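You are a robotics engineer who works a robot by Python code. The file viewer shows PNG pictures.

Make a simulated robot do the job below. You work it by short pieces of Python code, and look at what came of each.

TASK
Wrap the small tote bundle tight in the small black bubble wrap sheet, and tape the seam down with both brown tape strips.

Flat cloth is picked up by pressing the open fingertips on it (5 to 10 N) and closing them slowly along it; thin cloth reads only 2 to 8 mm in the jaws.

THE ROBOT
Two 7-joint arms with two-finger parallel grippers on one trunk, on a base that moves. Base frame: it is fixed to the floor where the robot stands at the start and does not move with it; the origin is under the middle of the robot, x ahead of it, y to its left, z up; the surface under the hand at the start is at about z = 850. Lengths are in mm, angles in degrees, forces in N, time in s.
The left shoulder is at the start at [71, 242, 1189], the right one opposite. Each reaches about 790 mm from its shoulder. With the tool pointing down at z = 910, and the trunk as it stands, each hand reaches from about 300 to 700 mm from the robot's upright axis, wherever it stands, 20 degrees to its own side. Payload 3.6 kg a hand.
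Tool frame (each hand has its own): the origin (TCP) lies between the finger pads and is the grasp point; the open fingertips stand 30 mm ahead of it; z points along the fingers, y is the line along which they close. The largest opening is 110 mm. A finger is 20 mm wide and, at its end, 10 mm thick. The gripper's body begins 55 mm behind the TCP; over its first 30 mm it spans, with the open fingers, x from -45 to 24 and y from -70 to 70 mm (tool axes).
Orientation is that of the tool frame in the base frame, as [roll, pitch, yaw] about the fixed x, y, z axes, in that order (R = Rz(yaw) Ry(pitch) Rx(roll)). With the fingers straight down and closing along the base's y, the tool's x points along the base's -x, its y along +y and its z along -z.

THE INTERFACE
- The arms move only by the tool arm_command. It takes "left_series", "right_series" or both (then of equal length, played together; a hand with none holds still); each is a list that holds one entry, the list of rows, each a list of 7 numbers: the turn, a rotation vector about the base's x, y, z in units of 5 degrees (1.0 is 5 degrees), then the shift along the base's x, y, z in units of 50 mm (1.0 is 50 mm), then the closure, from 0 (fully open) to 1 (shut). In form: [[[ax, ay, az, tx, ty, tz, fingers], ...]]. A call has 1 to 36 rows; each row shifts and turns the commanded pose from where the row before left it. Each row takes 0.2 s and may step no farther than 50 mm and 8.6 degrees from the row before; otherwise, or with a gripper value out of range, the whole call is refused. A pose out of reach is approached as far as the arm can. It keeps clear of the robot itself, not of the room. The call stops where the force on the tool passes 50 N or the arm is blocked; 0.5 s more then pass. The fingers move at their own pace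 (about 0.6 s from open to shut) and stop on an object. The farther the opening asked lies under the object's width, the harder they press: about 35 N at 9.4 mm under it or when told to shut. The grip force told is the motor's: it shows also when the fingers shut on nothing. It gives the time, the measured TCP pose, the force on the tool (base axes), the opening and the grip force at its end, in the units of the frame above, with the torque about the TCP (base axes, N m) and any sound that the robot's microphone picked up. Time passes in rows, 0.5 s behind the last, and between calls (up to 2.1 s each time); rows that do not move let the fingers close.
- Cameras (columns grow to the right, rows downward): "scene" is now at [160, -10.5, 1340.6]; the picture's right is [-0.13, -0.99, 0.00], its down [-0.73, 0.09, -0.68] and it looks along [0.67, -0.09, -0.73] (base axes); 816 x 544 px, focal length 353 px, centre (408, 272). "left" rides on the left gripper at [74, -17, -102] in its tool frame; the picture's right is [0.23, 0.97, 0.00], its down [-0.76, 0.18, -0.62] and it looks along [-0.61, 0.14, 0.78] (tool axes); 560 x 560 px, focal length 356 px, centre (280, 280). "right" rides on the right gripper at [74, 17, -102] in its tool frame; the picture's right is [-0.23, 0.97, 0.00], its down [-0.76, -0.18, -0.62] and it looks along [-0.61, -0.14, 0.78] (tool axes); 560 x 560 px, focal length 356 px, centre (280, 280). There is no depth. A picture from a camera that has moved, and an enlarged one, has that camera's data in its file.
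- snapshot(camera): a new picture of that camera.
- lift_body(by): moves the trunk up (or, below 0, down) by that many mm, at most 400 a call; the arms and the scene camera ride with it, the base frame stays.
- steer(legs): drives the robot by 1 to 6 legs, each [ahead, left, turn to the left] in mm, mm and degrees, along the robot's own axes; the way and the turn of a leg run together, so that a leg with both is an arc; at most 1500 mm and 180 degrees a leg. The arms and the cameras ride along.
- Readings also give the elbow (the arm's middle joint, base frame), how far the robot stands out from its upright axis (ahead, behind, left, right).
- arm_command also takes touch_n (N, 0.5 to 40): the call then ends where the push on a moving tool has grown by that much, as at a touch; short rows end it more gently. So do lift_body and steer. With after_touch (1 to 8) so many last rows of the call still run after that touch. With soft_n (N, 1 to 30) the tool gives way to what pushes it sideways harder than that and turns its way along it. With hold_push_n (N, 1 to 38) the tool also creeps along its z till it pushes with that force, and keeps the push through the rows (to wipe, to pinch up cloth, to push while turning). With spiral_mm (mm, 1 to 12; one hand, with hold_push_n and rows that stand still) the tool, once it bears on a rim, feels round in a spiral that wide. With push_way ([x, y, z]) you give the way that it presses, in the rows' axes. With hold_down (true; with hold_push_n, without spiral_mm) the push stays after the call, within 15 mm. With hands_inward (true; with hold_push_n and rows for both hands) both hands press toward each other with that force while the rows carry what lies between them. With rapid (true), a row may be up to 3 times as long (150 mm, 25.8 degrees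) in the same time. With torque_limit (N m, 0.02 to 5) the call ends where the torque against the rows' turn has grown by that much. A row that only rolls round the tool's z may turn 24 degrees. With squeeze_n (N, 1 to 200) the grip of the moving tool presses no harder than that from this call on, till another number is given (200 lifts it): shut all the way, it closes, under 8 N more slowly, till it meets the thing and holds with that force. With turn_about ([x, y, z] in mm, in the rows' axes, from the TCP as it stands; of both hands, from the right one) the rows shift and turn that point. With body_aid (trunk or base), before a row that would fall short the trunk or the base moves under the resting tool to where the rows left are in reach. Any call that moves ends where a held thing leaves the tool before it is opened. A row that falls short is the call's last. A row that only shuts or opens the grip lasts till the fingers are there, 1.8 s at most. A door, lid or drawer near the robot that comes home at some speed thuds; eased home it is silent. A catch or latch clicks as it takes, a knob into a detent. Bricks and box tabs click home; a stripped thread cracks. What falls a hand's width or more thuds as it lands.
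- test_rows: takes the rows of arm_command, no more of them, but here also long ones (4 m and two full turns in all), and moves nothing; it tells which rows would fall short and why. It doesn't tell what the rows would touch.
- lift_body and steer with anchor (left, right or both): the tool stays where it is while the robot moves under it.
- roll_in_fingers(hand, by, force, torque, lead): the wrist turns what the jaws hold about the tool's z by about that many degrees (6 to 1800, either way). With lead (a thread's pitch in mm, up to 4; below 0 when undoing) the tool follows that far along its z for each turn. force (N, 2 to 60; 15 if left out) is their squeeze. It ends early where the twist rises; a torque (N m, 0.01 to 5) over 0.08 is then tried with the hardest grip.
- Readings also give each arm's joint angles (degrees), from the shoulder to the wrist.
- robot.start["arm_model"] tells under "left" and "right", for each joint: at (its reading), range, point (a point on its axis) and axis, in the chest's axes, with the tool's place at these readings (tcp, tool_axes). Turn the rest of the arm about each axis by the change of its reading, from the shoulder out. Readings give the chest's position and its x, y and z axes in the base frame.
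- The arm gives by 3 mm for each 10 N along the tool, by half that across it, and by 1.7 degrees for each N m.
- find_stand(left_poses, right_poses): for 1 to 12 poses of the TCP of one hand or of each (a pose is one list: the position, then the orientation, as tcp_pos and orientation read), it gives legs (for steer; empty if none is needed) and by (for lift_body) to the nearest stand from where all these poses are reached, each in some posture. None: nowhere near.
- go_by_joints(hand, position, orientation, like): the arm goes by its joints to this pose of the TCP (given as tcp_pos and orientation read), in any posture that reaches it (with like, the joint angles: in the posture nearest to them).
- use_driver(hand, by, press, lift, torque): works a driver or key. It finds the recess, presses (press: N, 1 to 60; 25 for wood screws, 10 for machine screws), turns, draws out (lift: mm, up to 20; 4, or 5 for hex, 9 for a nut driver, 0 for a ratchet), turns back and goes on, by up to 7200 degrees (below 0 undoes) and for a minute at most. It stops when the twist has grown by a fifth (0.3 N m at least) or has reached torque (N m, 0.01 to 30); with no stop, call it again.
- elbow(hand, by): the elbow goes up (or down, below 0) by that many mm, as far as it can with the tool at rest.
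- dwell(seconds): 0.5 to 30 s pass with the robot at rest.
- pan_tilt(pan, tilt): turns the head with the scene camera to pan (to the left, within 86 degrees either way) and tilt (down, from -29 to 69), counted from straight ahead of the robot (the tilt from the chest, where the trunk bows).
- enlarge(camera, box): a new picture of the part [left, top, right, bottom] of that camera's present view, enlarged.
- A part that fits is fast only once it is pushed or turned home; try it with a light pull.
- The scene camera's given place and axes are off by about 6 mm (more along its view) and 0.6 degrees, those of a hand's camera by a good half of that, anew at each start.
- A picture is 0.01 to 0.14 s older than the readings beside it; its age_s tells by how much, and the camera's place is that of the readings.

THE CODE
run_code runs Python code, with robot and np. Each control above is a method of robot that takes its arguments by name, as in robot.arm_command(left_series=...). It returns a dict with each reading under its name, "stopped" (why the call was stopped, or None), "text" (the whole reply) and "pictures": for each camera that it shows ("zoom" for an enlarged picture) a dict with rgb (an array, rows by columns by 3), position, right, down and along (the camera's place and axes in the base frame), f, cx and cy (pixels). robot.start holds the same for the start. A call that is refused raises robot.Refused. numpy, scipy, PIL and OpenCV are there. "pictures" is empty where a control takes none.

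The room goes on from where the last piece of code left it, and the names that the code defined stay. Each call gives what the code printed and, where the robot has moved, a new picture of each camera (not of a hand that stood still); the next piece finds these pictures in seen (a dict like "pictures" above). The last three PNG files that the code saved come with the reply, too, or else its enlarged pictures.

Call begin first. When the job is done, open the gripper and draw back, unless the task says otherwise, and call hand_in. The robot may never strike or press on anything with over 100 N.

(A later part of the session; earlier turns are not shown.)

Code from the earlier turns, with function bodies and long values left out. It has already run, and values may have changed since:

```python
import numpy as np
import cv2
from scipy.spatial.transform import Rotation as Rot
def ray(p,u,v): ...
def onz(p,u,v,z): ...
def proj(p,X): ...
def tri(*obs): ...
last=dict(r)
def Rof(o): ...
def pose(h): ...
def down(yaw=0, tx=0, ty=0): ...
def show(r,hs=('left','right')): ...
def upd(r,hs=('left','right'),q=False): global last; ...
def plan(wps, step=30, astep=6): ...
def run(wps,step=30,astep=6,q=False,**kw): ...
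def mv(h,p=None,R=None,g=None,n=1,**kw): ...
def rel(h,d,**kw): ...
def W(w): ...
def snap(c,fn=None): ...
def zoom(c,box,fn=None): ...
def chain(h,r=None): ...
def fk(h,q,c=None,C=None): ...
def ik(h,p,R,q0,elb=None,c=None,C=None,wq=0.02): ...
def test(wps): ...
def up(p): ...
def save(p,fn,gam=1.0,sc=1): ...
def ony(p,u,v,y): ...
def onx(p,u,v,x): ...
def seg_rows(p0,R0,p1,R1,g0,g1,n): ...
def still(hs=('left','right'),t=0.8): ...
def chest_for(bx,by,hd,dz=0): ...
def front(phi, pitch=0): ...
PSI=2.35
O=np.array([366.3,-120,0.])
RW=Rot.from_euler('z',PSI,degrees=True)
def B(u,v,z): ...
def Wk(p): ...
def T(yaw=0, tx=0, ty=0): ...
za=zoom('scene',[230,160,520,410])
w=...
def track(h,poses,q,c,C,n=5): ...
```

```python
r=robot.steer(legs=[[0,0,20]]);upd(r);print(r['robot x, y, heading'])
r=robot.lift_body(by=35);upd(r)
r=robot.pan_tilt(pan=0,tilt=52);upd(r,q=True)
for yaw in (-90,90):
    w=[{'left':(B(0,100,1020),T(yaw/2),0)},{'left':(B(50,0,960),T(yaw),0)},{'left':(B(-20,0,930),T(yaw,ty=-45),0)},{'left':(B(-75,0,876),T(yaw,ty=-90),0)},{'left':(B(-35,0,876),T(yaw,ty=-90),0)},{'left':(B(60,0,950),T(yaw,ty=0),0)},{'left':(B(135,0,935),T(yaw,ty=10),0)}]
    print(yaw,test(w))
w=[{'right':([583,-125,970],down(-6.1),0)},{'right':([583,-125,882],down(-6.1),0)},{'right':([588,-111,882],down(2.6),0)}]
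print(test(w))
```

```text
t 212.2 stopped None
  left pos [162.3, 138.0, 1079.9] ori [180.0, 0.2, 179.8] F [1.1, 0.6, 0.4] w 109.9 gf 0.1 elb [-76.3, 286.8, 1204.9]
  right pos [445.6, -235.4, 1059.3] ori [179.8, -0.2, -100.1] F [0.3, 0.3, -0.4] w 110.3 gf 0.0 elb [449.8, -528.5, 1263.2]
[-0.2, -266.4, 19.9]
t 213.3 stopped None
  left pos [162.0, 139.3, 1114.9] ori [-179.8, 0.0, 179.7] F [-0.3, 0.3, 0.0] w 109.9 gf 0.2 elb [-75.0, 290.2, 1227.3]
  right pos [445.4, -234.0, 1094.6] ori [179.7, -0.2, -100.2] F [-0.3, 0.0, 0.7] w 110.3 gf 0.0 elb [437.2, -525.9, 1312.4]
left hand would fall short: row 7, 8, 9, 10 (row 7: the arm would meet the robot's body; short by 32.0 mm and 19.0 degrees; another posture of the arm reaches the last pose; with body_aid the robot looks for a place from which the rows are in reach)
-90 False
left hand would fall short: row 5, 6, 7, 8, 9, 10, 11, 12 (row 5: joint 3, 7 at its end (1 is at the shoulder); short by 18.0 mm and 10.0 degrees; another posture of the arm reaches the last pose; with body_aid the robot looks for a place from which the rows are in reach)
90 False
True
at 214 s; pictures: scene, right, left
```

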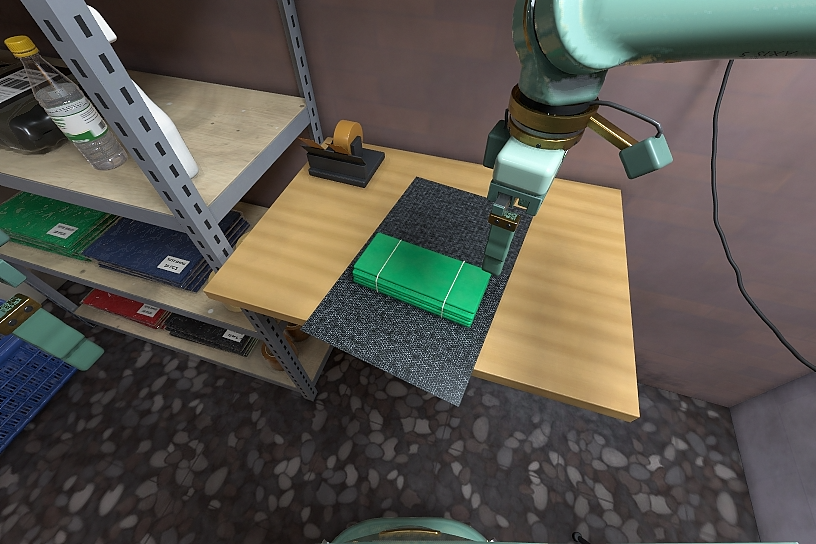

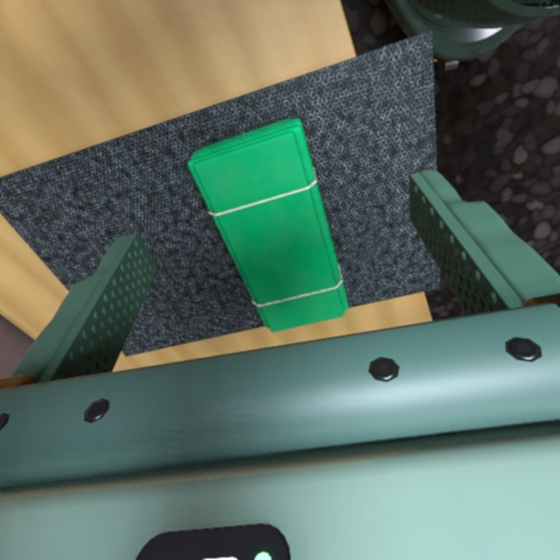

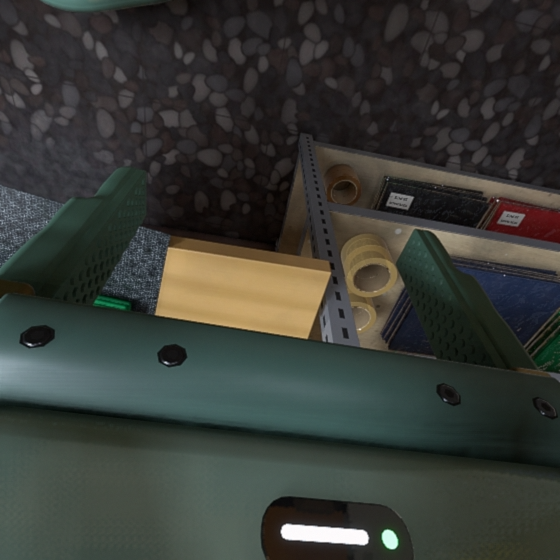

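```python
for v in (40,80,120):
  for ty in (-90,-75):
    w=[{'left':(B(0,120,1020),T(-45),0)},{'left':(B(50,v,960),T(-90),0)},{'left':(B(-20,v,930),T(-90,ty=-45),0)},{'left':(B(-70,v,876),T(-90,ty=ty),0)},{'left':(B(-35,v,876),T(-90,ty=ty),0)},{'left':(B(60,v,950),T(-90,ty=0),0)},{'left':(B(135,v,935),T(-90,ty=10),0)}]
    print(v,ty,test(w))
  w=[{'right':(B(140,v-30,960),T(90,tx=25),0)},{'right':(B(200,v-30,925),T(90,tx=25),0)},{'right':(B(30,v-30,925),T(90,tx=25),0)}]
  print('right',test(w))
```

```text
40 -90 True
40 -75 True
right True
80 -90 True
80 -75 True
right True
120 -90 True
120 -75 True
right True
at 214 s; pictures: scene
```

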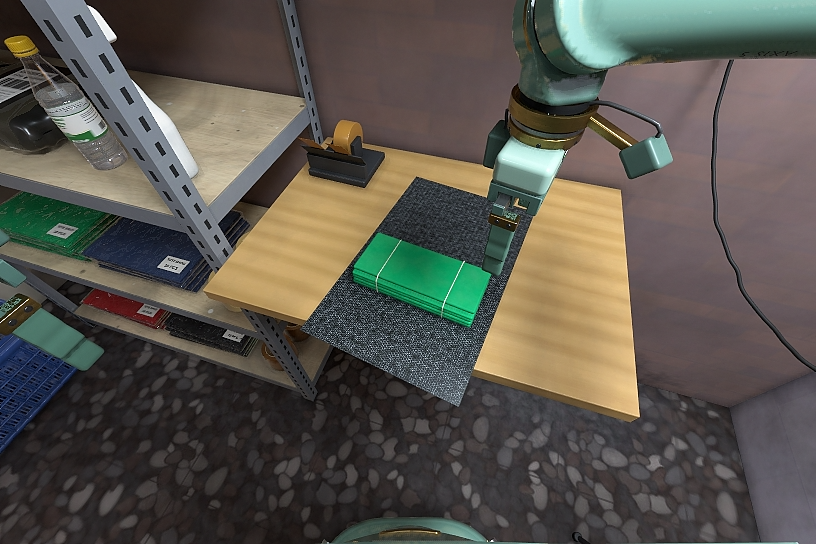

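```python
w=[{'right':([583,-125,970],down(-6.1),0)},{'right':([583,-125,895],down(-6.1),0)}]
run(w)
r=rel('right',[0,0,-20],step=2,touch_n=4)
p,R=pose('right')
r=mv('right',n=4,hold_push_n=7)
r=mv('right',[588,-111,p[2]],down(2.8),step=4,astep=1,hold_push_n=7)
rel('right',[0,0,100],step=15)
mv('right',[480,-230,1080],down(80))
rp=up(snap('right'));save(rp,'b.png',0.7,2)
za=zoom('scene',[280,170,570,420]);save(za,'a.png',0.7)
```

```text
t 218.5 stopped None
  right pos [582.3, -126.5, 895.8] ori [-179.7, 0.2, 174.0] F [-0.5, 0.2, -0.5] w 110.3 gf 0.0 elb [427.0, -348.7, 1187.0]
t 220.7 stopped stopped in row 9 (right hand): the force on the tool changed by as much as was asked; the commanded pose now lies on the row's line, as far along as the tool got
  right pos [582.4, -126.5, 882.7] ori [-180.0, 0.0, 174.0] F [0.3, 0.3, 1.8] w 110.2 gf 0.0 elb [419.7, -344.7, 1177.0]
t 221.6 stopped None
  right pos [582.2, -126.5, 882.5] ori [179.9, 0.1, 174.0] F [0.6, -0.5, 8.0] w 110.2 gf 0.1 elb [422.8, -343.3, 1179.3]
t 223.8 stopped None
  right pos [587.3, -110.4, 882.0] ori [180.0, 0.0, -177.4] F [-1.8, -1.6, 7.4] w 110.2 gf 0.1 elb [406.5, -319.1, 1163.2]
t 225.5 stopped None
  right pos [588.8, -111.5, 980.6] ori [-180.0, 0.1, -177.3] F [-0.5, 0.1, 0.6] w 110.3 gf 0.0 elb [424.2, -344.3, 1229.1]
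t 228.5 stopped None
  right pos [477.9, -229.9, 1077.8] ori [-179.7, -0.1, -99.9] F [1.0, 0.1, -0.2] w 110.3 gf 0.0 elb [444.2, -517.1, 1297.8]
at 229 s; pictures: scene, right, b.png, a.png
```

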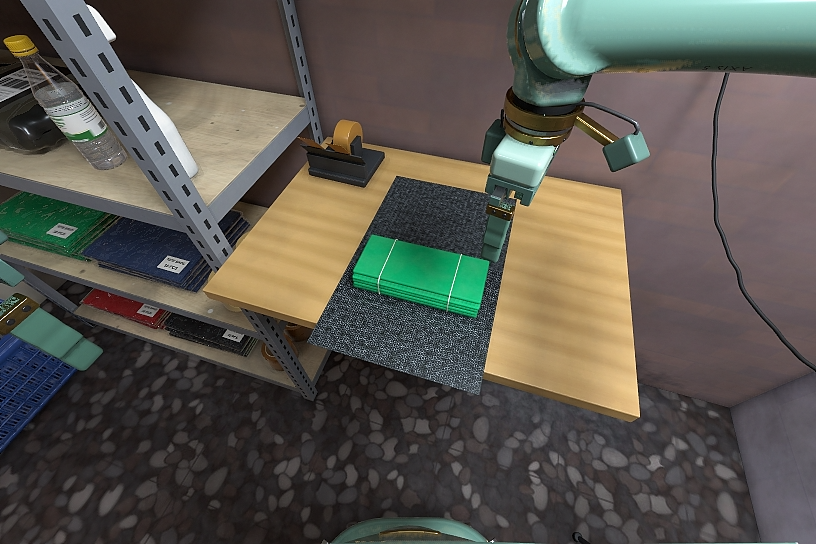

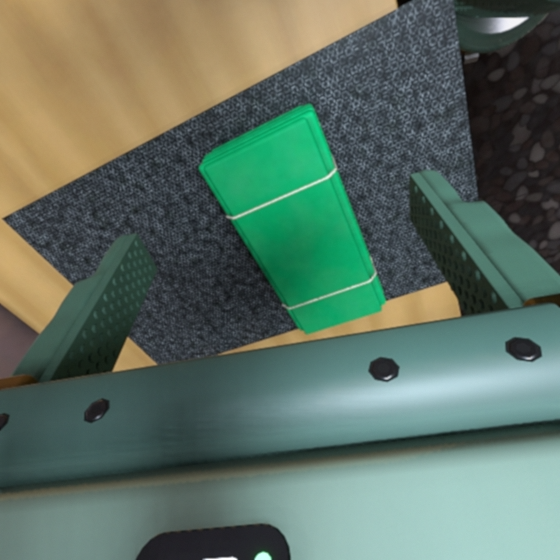

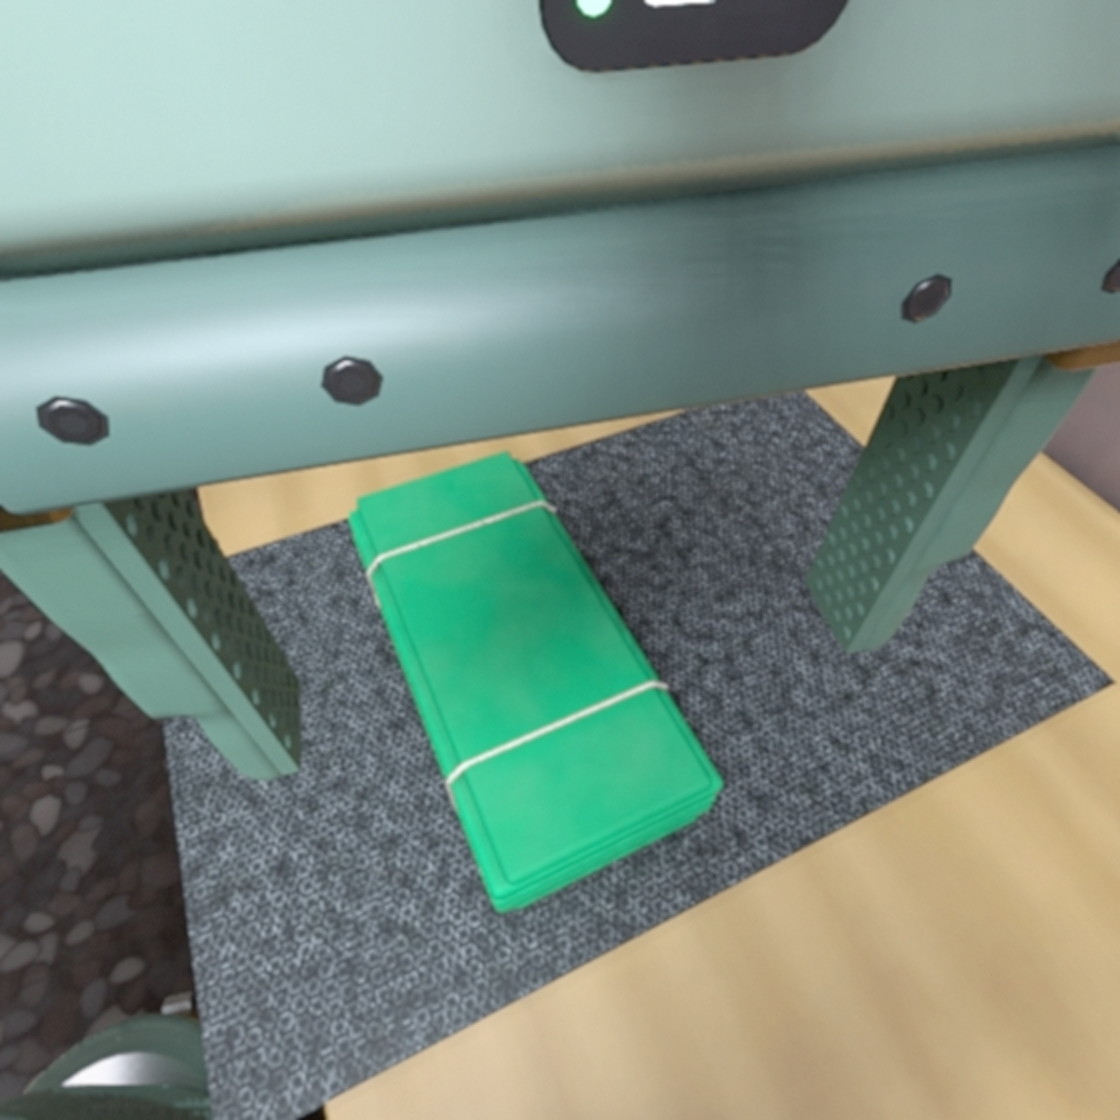

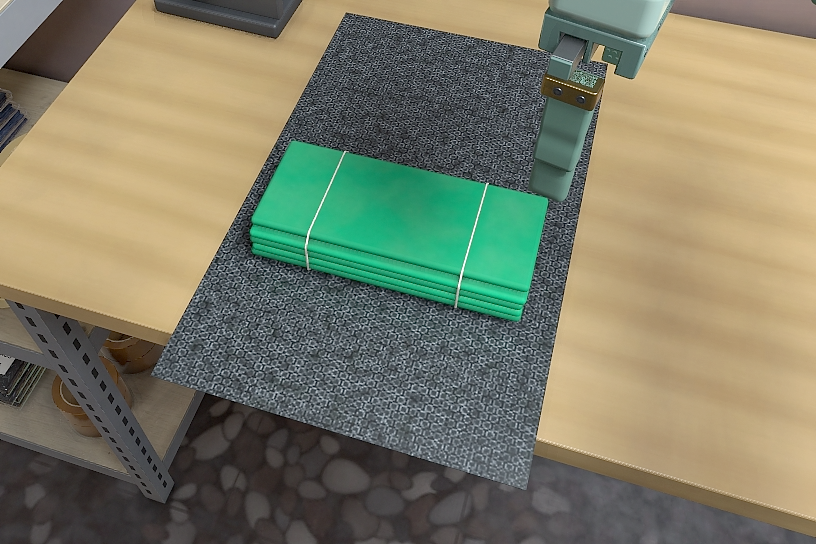

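```python
for n,a,z in [('topNL',(251,221),900),('topNR',(528,288),900),('topFL',(291,141),900),('topFR',(547,197),900),('shFL',(346,13),851),('shFR',(608,64),851),('shNL',(151,374),849),('shNR',(527,489),849),('edgeR',(536,440),850),('edgeL',(172,334),850)]: print(n,Wk(onz(za,*a,z)))
print('hand cam')
for n,a,z in [('topNL',(358,499),900),('topNR',(504,883),900),('topFL',(507,453),900),('topFR',(712,775),900),('shFR',(1112,684),851),('edgeR',(326,1102),850),('nearedge',(165,722),849),('nearedge',(208,1110),849),('leftedge',(228,556),851),('leftedge',(680,410),851)]: print(n,Wk(onz(rp,a[0]/2,a[1]/2,z)))
```

```text
topNL [ 83.8 105.9 900. ]
topNR [  86.8 -107.1  900. ]
topFL [172.  107.2 900. ]
topFR [ 175.4 -106.1  900. ]
shFL [410.1 140.3 851. ]
shFR [ 410.7 -137.6  851. ]
shNL [-35.2 141.7 849. ]
shNR [ -36. -137.  849.]
edgeR [  -1.  -136.7  850. ]
edgeL [ -0.7 141.7 850. ]
hand cam
topNL [ 91.5 101.2 900. ]
topNR [  87.6 -112.6  900. ]
topFL [178.4 100.5 900. ]
topFR [ 180.  -110.7  900. ]
shFR [ 415.3 -145.8  851. ]
edgeR [   1.4 -141.7  850. ]
nearedge [-34.5  43.6 849. ]
nearedge [ -38.5 -125.3  849. ]
leftedge [ 12.4 138.3 851. ]
leftedge [325.8 139.4 851. ]
at 229 s; pictures: none, as the robot has not moved
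```

```python
r=robot.steer(legs=[[-20.5,-56.4,0]]);upd(r);print(r['robot x, y, heading'])
r=robot.pan_tilt(pan=8,tilt=56);upd(r,q=True)
def tipTCP(tip,R,off=(0,0,30)): return np.array(tip,float)-R.apply(off)
VL=4
Rg=T(-90,ty=-65)
pg=tipTCP(B(-16,VL,850.5),Rg)
pre=pg-Rg.apply([0,0,40])+[0,0,-14]
w=[{'left':(B(-20,120,1020),T(-45),W(36))},{'left':(B(10,VL+20,980),T(-90,ty=-15),None)},{'left':(B(-70,VL,930),T(-90,ty=-55),None)},{'left':(pre,Rg,None)}]
if test(w+[{'left':(pg,Rg,None)}]): run(w)
print(last['left_joint angles'],Wk(pose('left')[0]))
lp=snap('left');save(lp,'a.png',0.7,2)
```

```text
t 230.1 stopped None
  left pos [161.1, 79.7, 1114.2] ori [-179.8, 0.1, 179.7] F [-0.5, 0.4, -0.2] w 109.9 gf 0.0 elb [-73.9, 230.1, 1225.2]
  right pos [476.7, -288.4, 1078.1] ori [-179.9, -0.3, -100.0] F [0.2, 0.9, 0.3] w 110.3 gf 0.0 elb [439.8, -573.7, 1292.6]
[-0.5, -327.2, 19.5]
t 236.8 stopped None
  left pos [287.2, -117.6, 865.4] ori [115.1, 0.0, 92.6] F [0.2, -0.1, -0.1] w 36.2 gf 0.0 elb [-1.7, 137.2, 992.7]
[29.5, 43.7, -90.0, 130.0, -17.4, -85.1, 19.8] [-78.9   5.6 865.4]
at 237 s; pictures: scene, right, left, a.png
```

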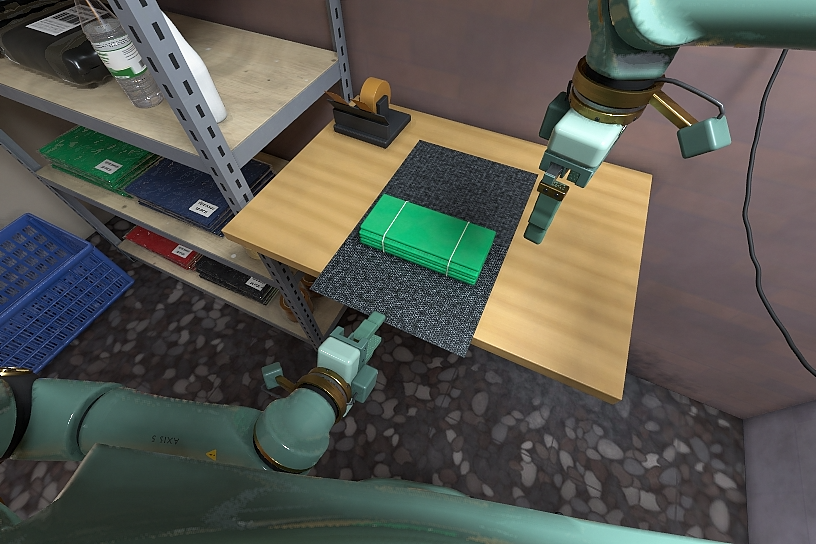

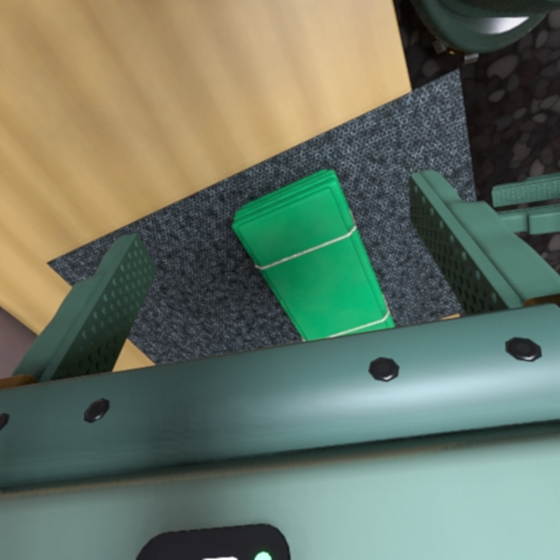

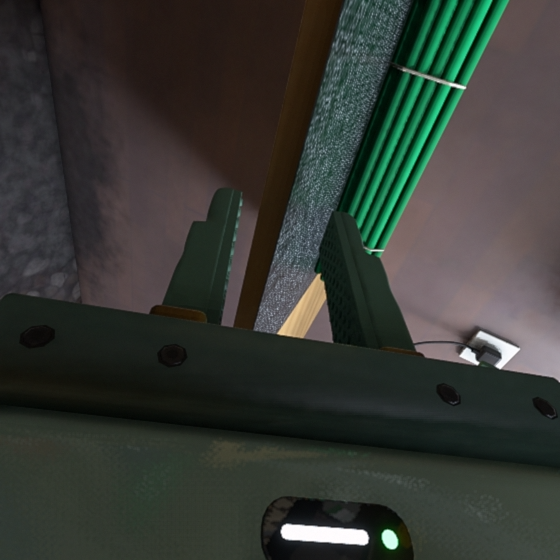

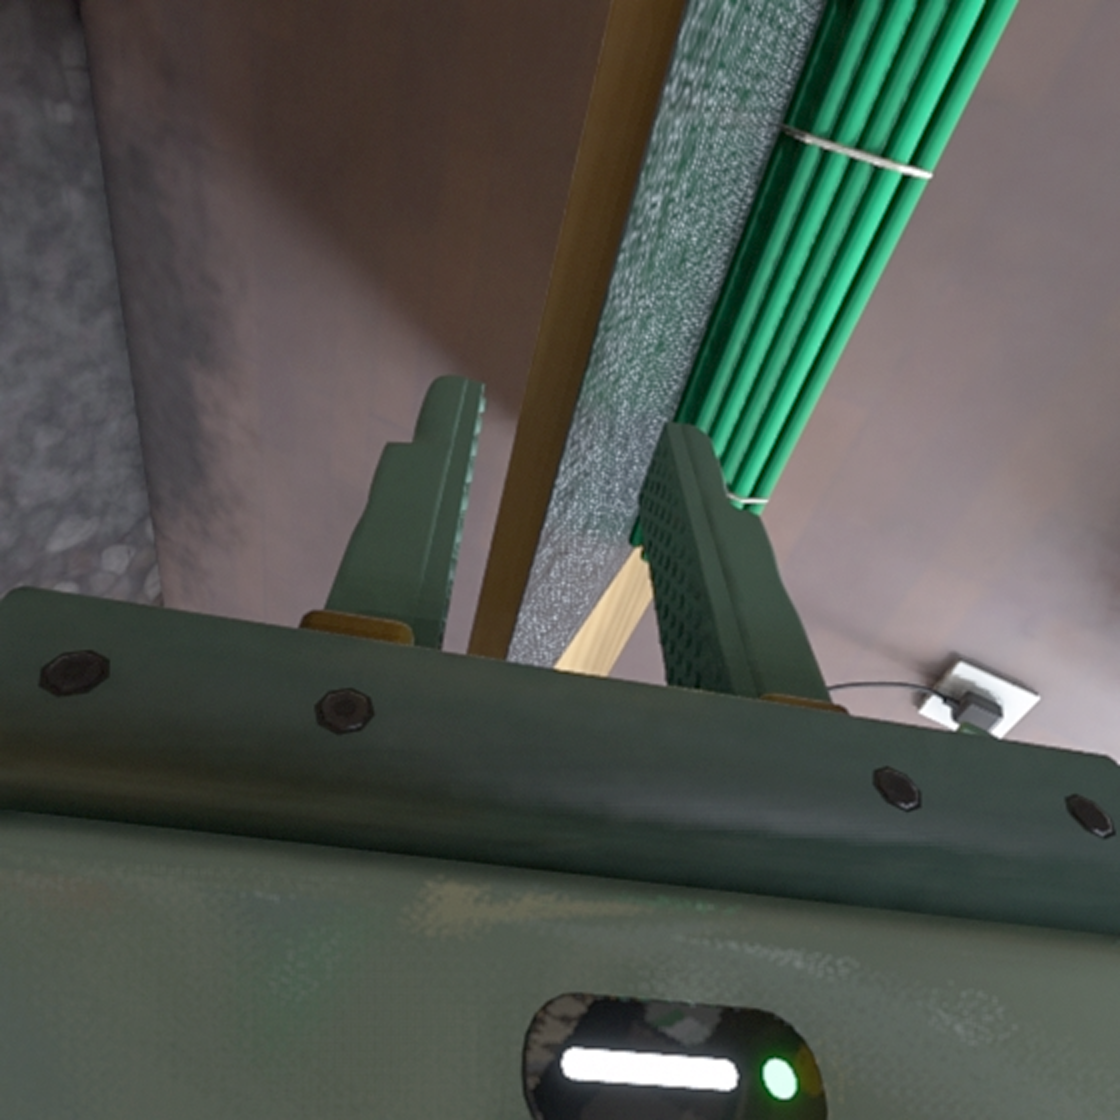

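```python
def level(p,sc=1.6):
    al=np.array(p['along'],float);rt=np.cross(al,[0,0,1.]);rt/=np.linalg.norm(rt);dn=np.cross(al,rt)
    H,Wd=p['rgb'].shape[:2];A=np.array([[rt@p['right'],rt@p['down']],[dn@p['right'],dn@p['down']]])*sc
    n=int(max(H,Wd)*sc);t=np.array([n/2,n/2])-A@np.array([Wd/2,H/2])
    q=dict(p);q['rgb']=cv2.warpAffine(p['rgb'],np.c_[A,t+A@[.5,.5]-.5],(n,n),flags=cv2.INTER_CUBIC);q['right']=rt;q['down']=dn;q['f']=p['f']*sc
    q['cx'],q['cy']=A@np.array([p['cx'],p['cy']])+t
    return q
def hc(c,fn,gam=0.7,box=None):
    p=level(snap(c) if box is None else zoom(c,box));save(p,fn,gam);return p
def zat(c,X,half,fn=None,gam=0.7):
    p=snap(c);u,v=proj(p,X);H,Wd=p['rgb'].shape[:2];hw=half*Wd/H
    u=np.clip(u,hw,Wd-hw);v=np.clip(v,half,H-half)
    z=zoom(c,[u-hw,v-half,u+hw,v+half])
    if c!='scene': z=level(z)
    if fn: save(z,fn,gam)
    return z
RR=T(90,tx=40);CO=(9,0,29)
def rtip(u,v,z,R=None): return tipTCP(B(u,v,z),RR if R is None else R,CO)
w=[{'right':(rtip(160,-60,990),RR,1.0)},{'right':(rtip(160,-42,912),RR,None)}]
if test(w): run(w)
mv('right',rtip(160,-42,895),RR,step=2)
still(('right',))
mv('left',pg+[0,0,-5],Rg,step=6)
mv('left',pg,Rg,step=3)
hc('left','a.png');hc('right','b.png');
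```

```text
t 239.3 stopped None
  right pos [527.1, -167.2, 939.5] ori [179.9, 39.9, -87.9] F [0.0, 0.8, -0.3] w 0.0 gf 27.3 elb [435.1, -561.2, 1118.9]
t 241.7 stopped None
  right pos [528.7, -166.2, 928.6] ori [-179.8, 40.3, -87.5] F [-1.4, 0.5, 9.5] w 0.0 gf 26.9 elb [436.0, -561.3, 1111.3]
t 242.5 stopped None
  right pos [529.6, -167.0, 928.1] ori [-179.7, 40.4, -87.5] F [0.1, -0.9, 9.4] w 0.0 gf 27.2 elb [435.3, -559.5, 1109.4]
t 244.7 stopped None
  left pos [321.5, -117.9, 857.2] ori [115.1, 0.1, 92.0] F [0.0, 0.4, 0.2] w 36.2 gf 0.1 elb [25.7, 131.2, 988.3]
t 245.8 stopped None
  left pos [323.9, -117.5, 864.1] ori [114.6, 0.3, 92.3] F [-0.3, 0.3, -0.3] w 36.2 gf 0.0 elb [24.0, 132.6, 989.4]
at 246 s; pictures: scene, right, left, a.png, b.png
```

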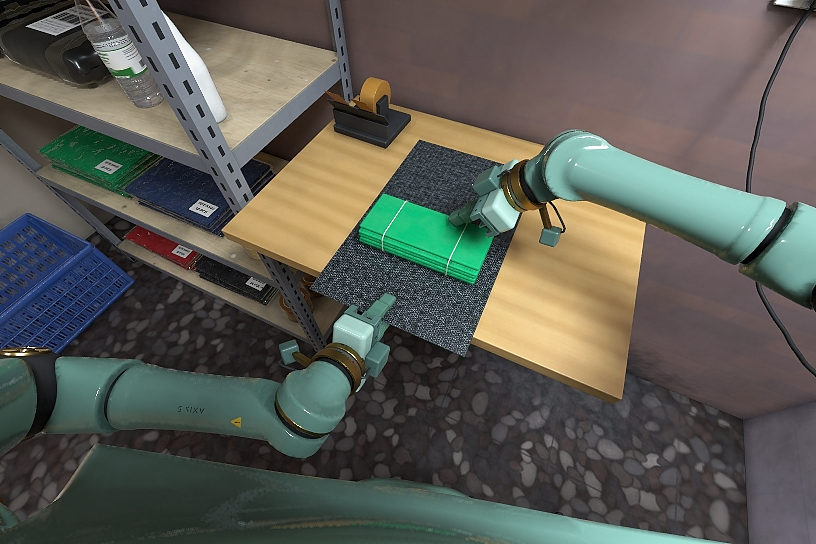

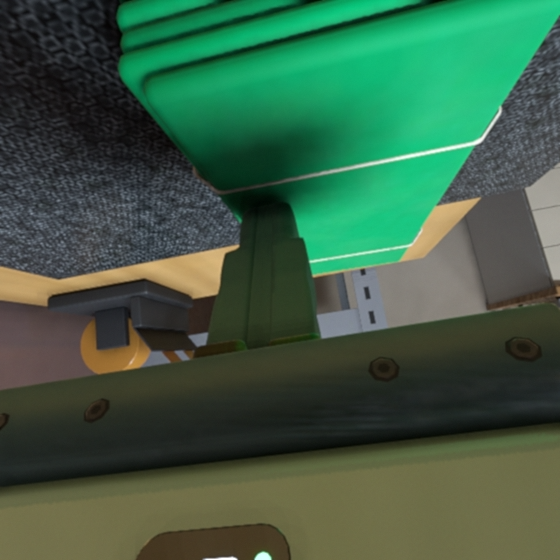

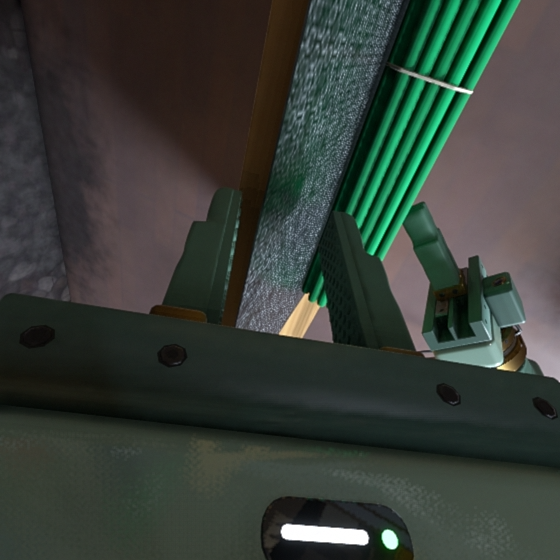

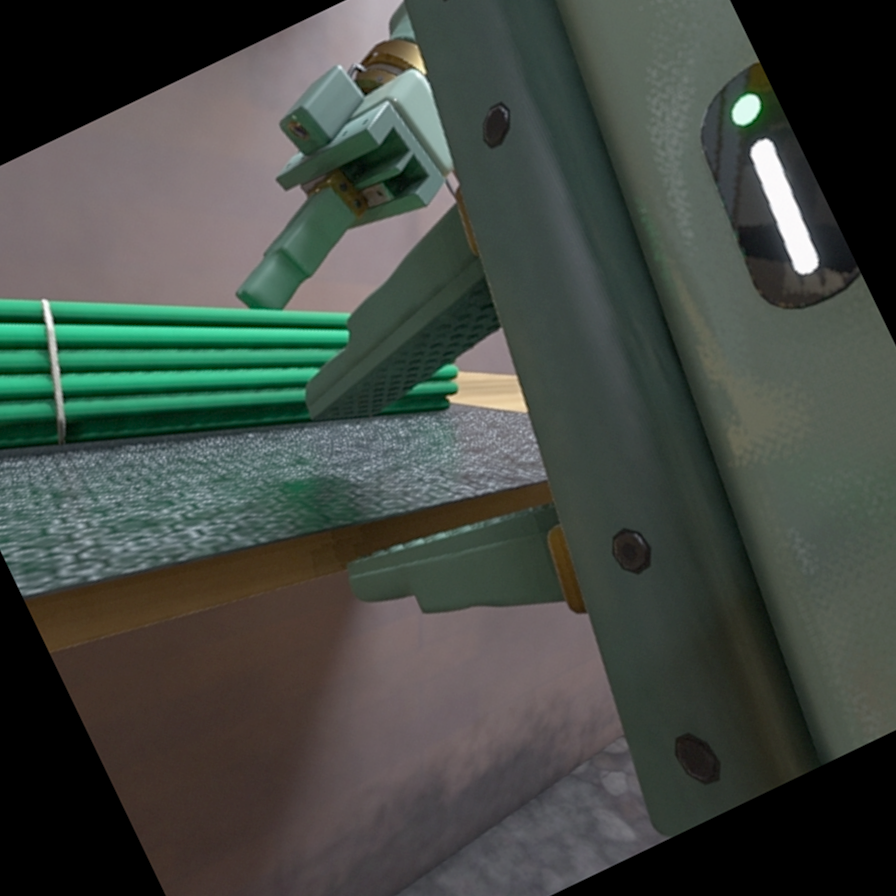

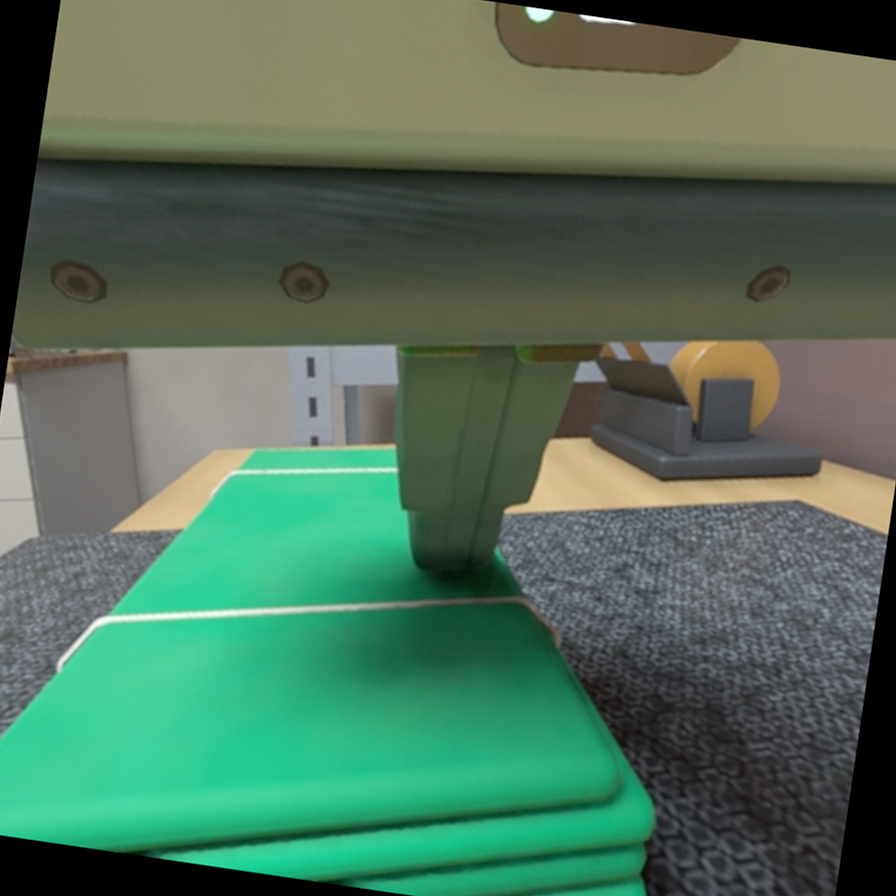

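```python
rel('right',[0,0,1.2],n=2)
mv('left',g=1.0,n=6)
still()
def ltip(u,z,ty,v=None,yaw=-90):
    R=T(yaw,ty=ty);return (tipTCP(B(u,VL if v is None else v,z),R),R,None)
w=[{'left':ltip(-8,885,-55)},{'left':ltip(15,918,-40)},{'left':ltip(45,938,-22)},{'left':ltip(72,943,-5)}]
if test(w): run(w,step=6,astep=3)
hc('left','a.png');hc('right','b.png');zat('scene',B(100,0,880),100,'c.png');
```

```text
t 246.5 stopped None
  right pos [528.2, -167.5, 927.3] ori [-179.7, 40.3, -87.5] F [-0.4, 0.7, 9.4] w 0.0 gf 27.5 elb [435.0, -560.9, 1110.7]
t 248.3 stopped None
  left pos [323.5, -117.3, 864.3] ori [114.3, 0.2, 92.3] F [0.5, 0.0, 2.4] w 2.1 gf 35.2 elb [26.4, 133.6, 990.1]
t 249.2 stopped None
  left pos [323.7, -117.3, 864.5] ori [114.3, 0.3, 92.3] F [0.7, 0.0, 1.8] w 2.1 gf 34.9 elb [26.4, 133.6, 990.1]
  right pos [529.3, -167.4, 928.6] ori [-179.6, 40.5, -87.5] F [0.4, 1.0, 9.6] w 0.0 gf 27.4 elb [435.0, -560.9, 1110.7]
t 255.6 stopped None
  left pos [435.5, -114.7, 971.4] ori [175.4, -0.2, 92.3] F [0.3, 0.3, 0.5] w 2.1 gf 35.0 elb [218.4, 83.0, 1094.5]
at 256 s; pictures: scene, left, a.png, b.png, c.png
```

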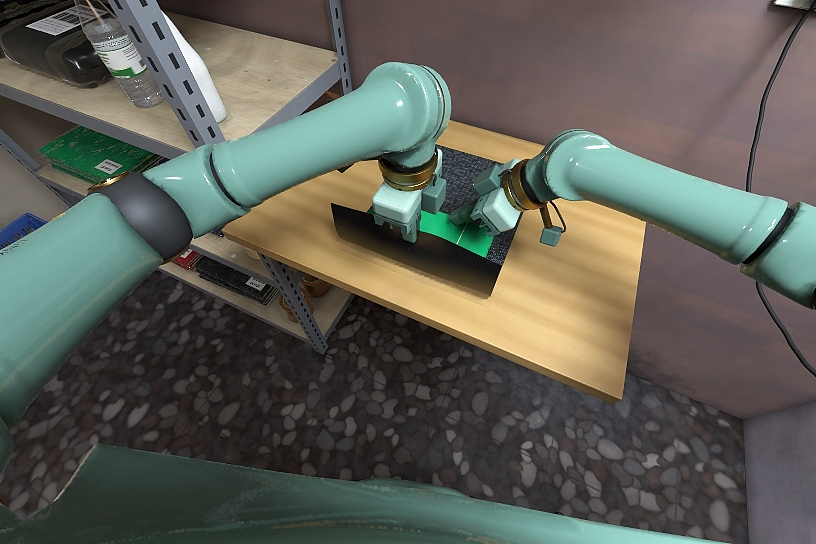

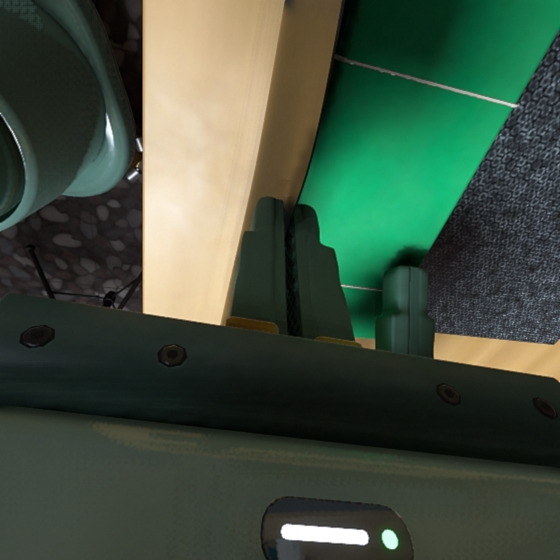

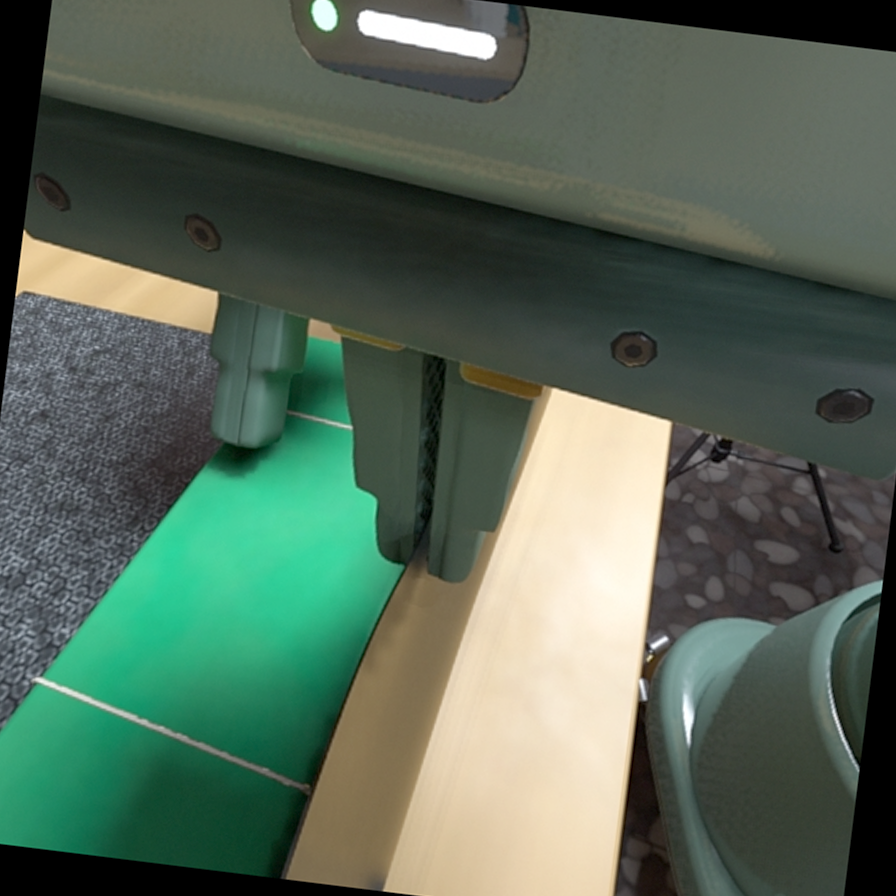

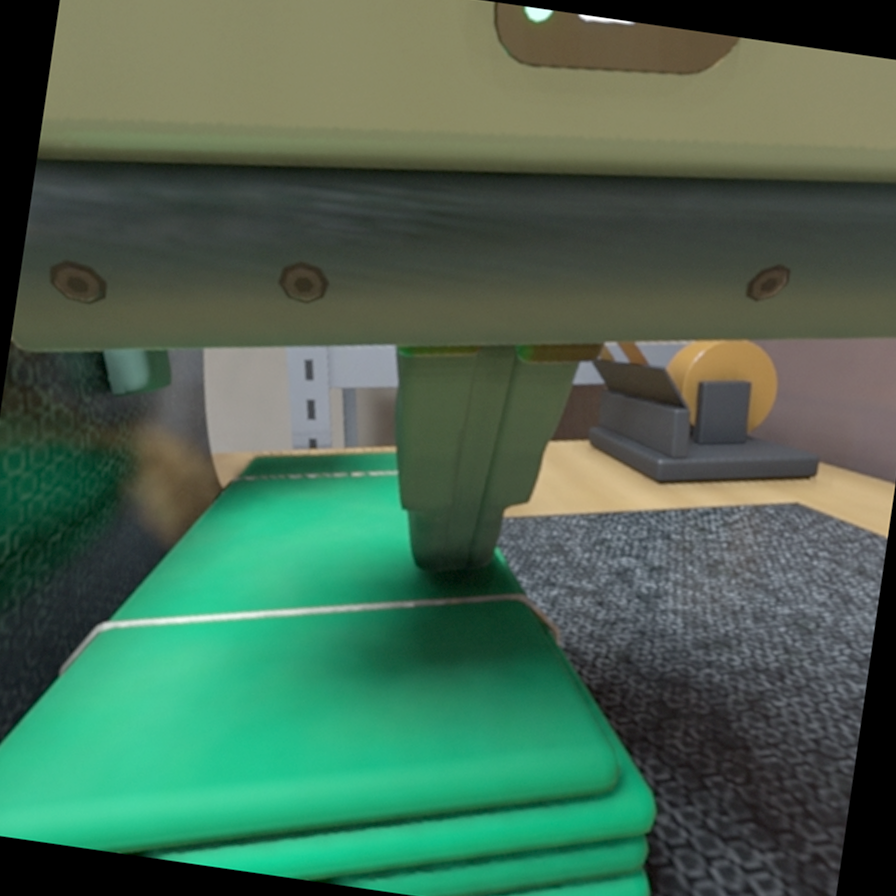

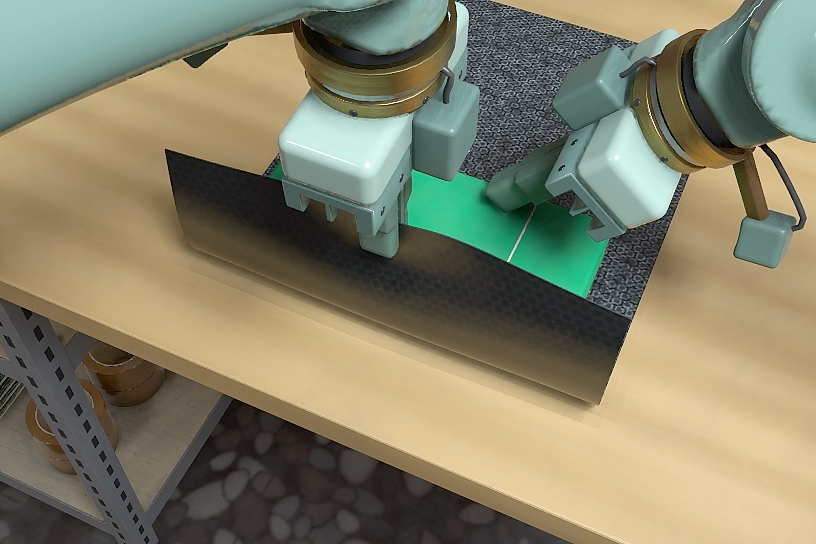

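```python
run([{'left':ltip(95,937,8)}],step=6,astep=3)
pr=Wk(pose('right')[0]);print(pr)
w=[{'left':ltip(95-107,937,25),'right':(pose('right')[0]+RW.apply([-107,0,0.5]),None,None)}]
if test(w): run(w,step=5,astep=3)
hc('left','a.png');hc('right','b.png');zat('scene',B(0,0,880),110,'c.png');
```

```text
t 257.4 stopped None
  left pos [465.7, -110.8, 967.9] ori [-172.2, 0.0, 92.2] F [-0.6, 0.0, 0.2] w 2.1 gf 35.2 elb [245.5, 44.9, 1119.9]
[162.2 -54.1 928.4]
t 262.3 stopped None
  left pos [366.6, -114.3, 963.0] ori [-154.6, -0.2, 92.3] F [0.4, 0.8, -0.2] w 2.1 gf 35.2 elb [229.9, 81.4, 1132.1]
  right pos [421.6, -172.3, 929.8] ori [-179.3, 40.3, -87.3] F [1.7, 1.0, 8.7] w 0.0 gf 27.2 elb [427.0, -584.8, 1106.4]
at 262 s; pictures: scene, right, left, a.png, b.png, c.png
```

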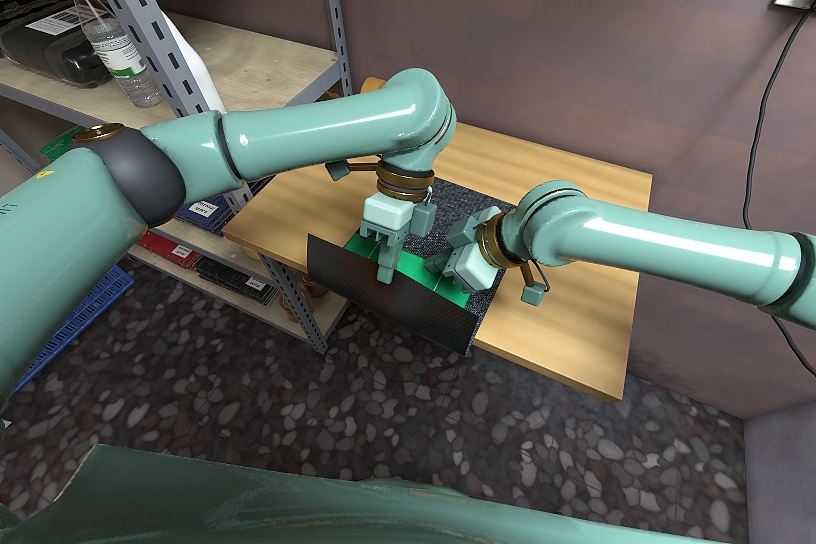

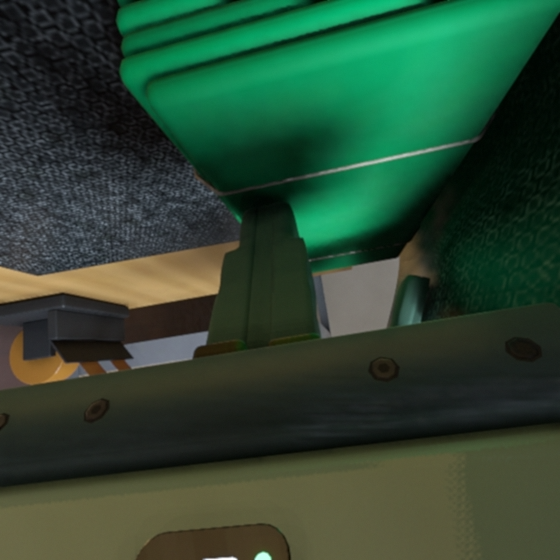

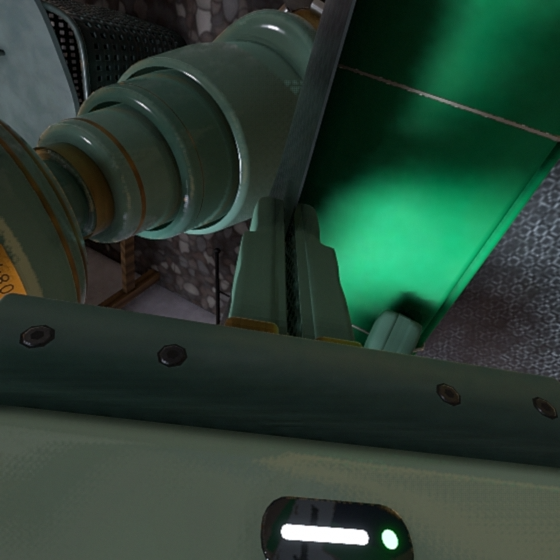

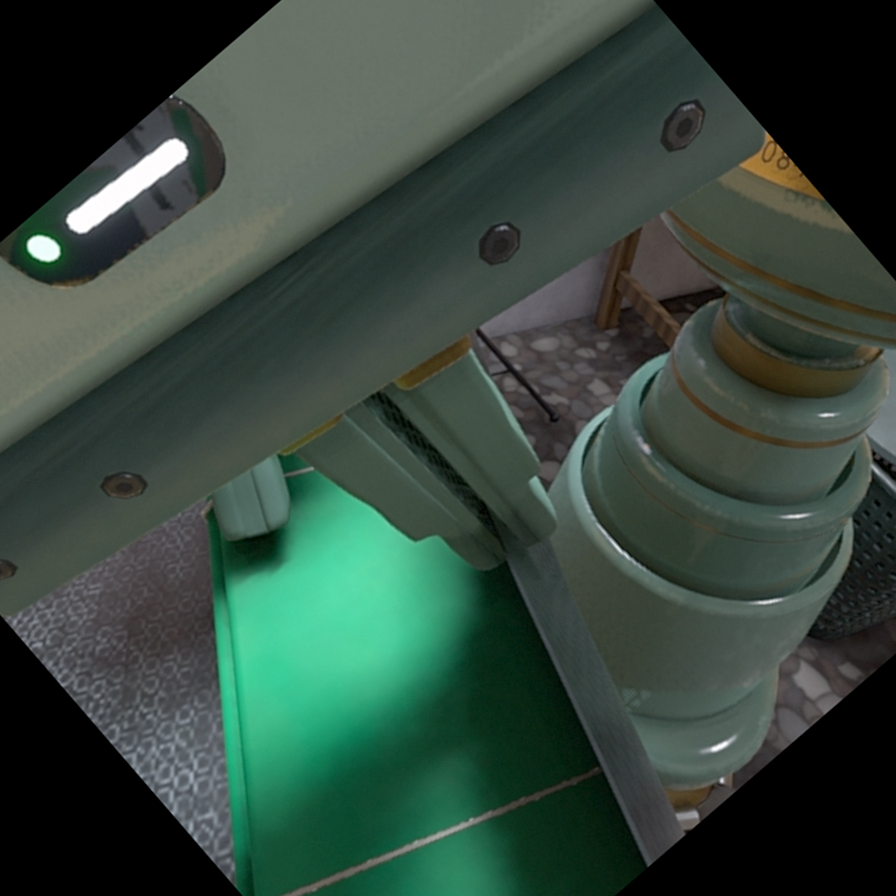

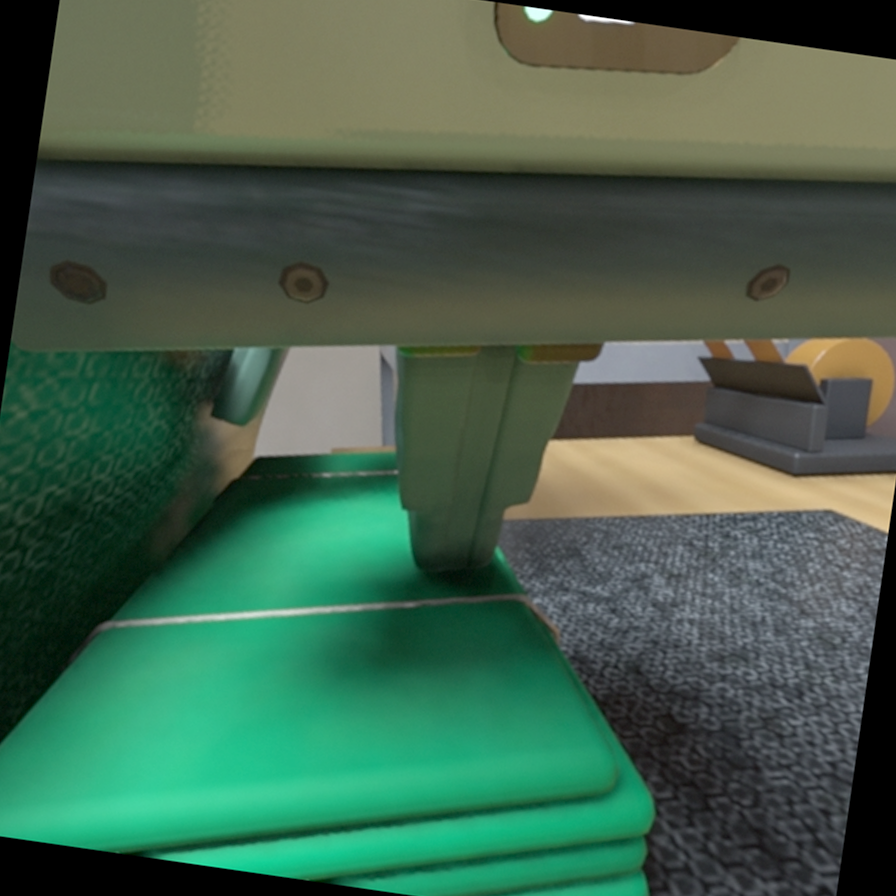

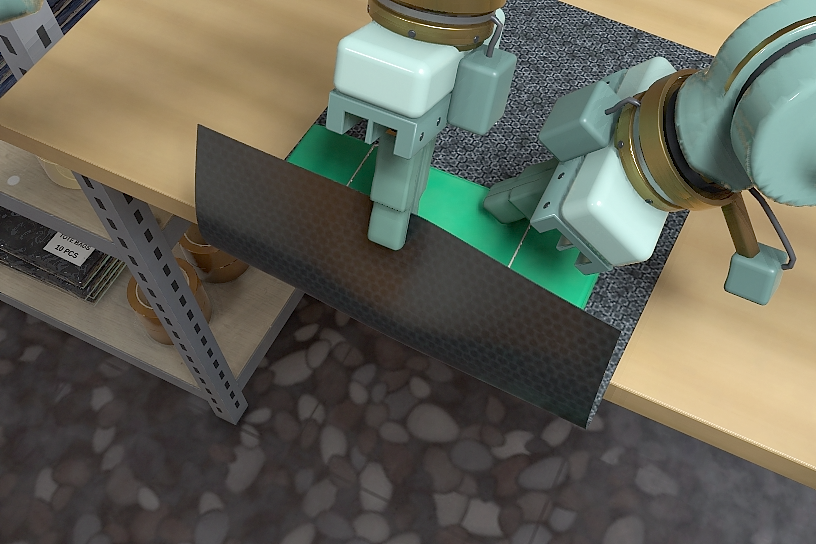

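```python
def FF(t=2,hs=('left','right')):
    r=robot.dwell(seconds=t);upd(r,q=True)
    out={}
    for h in hs:
        p,R=pose(h);f=RW.inv().apply(r[h+'_force']);out[h]=f
        print(' ',h,'tip',Wk(p+R.apply([0,0,30])),'F',f,'w',r[h+'_grip_width'],'gf',r[h+'_gripper_force'],end=' |')
    print();return out
FF()
w=[{'left':ltip(2,928,37)},{'left':ltip(11,914,45)}]
if test(w): run(w,step=4,astep=3)
FF()
for u in (15,19,22):
    run([{'left':ltip(u,913,45)}],step=2,q=True);FF()
hc('left','a.png');hc('right','b.png');zat('scene',B(0,0,880),110,'c.png');
```

```text
left tip [-12.4   5.8 936. ] F [ 0.7 -0.6  0.1] w 2.1 gf 35.2 |  right tip [ 52.9 -35.  906.9] F [1.1 1.  9.8] w 0.0 gf 27.4 |
left hand would fall short: row 2 (row 2: joint 5 at its end (1 is at the shoulder); short by 11.0 mm and 5.0 degrees; another posture of the arm reaches the last pose; with body_aid the robot looks for a place from which the rows are in reach)
  left tip [-12.4   5.8 936. ] F [-0.1  0.5 -0.3] w 2.1 gf 35.0 |  right tip [ 52.9 -34.9 906.9] F [1.5 1.  8.7] w 0.0 gf 27.9 |
  left tip [ 14.7   8.  910.7] F [0.  0.3 0.4] w 2.1 gf 35.0 |  right tip [ 53.  -34.9 906.9] F [2.7 1.2 9.4] w 0.0 gf 26.9 |
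  left tip [ 17.8   8.7 909.6] F [-0.5 -0.4  0. ] w 2.1 gf 35.0 |  right tip [ 53.2 -35.  906.9] F [2.6 0.9 8.8] w 0.0 gf 27.5 |
  left tip [ 20.4  10.1 908.5] F [-1.6  0.4  0.1] w 2.1 gf 35.2 |  right tip [ 53.6 -35.4 906.9] F [ 3.2 -0.2  9. ] w 0.0 gf 27.1 |
at 280 s; pictures: scene, left, a.png, b.png, c.png
```

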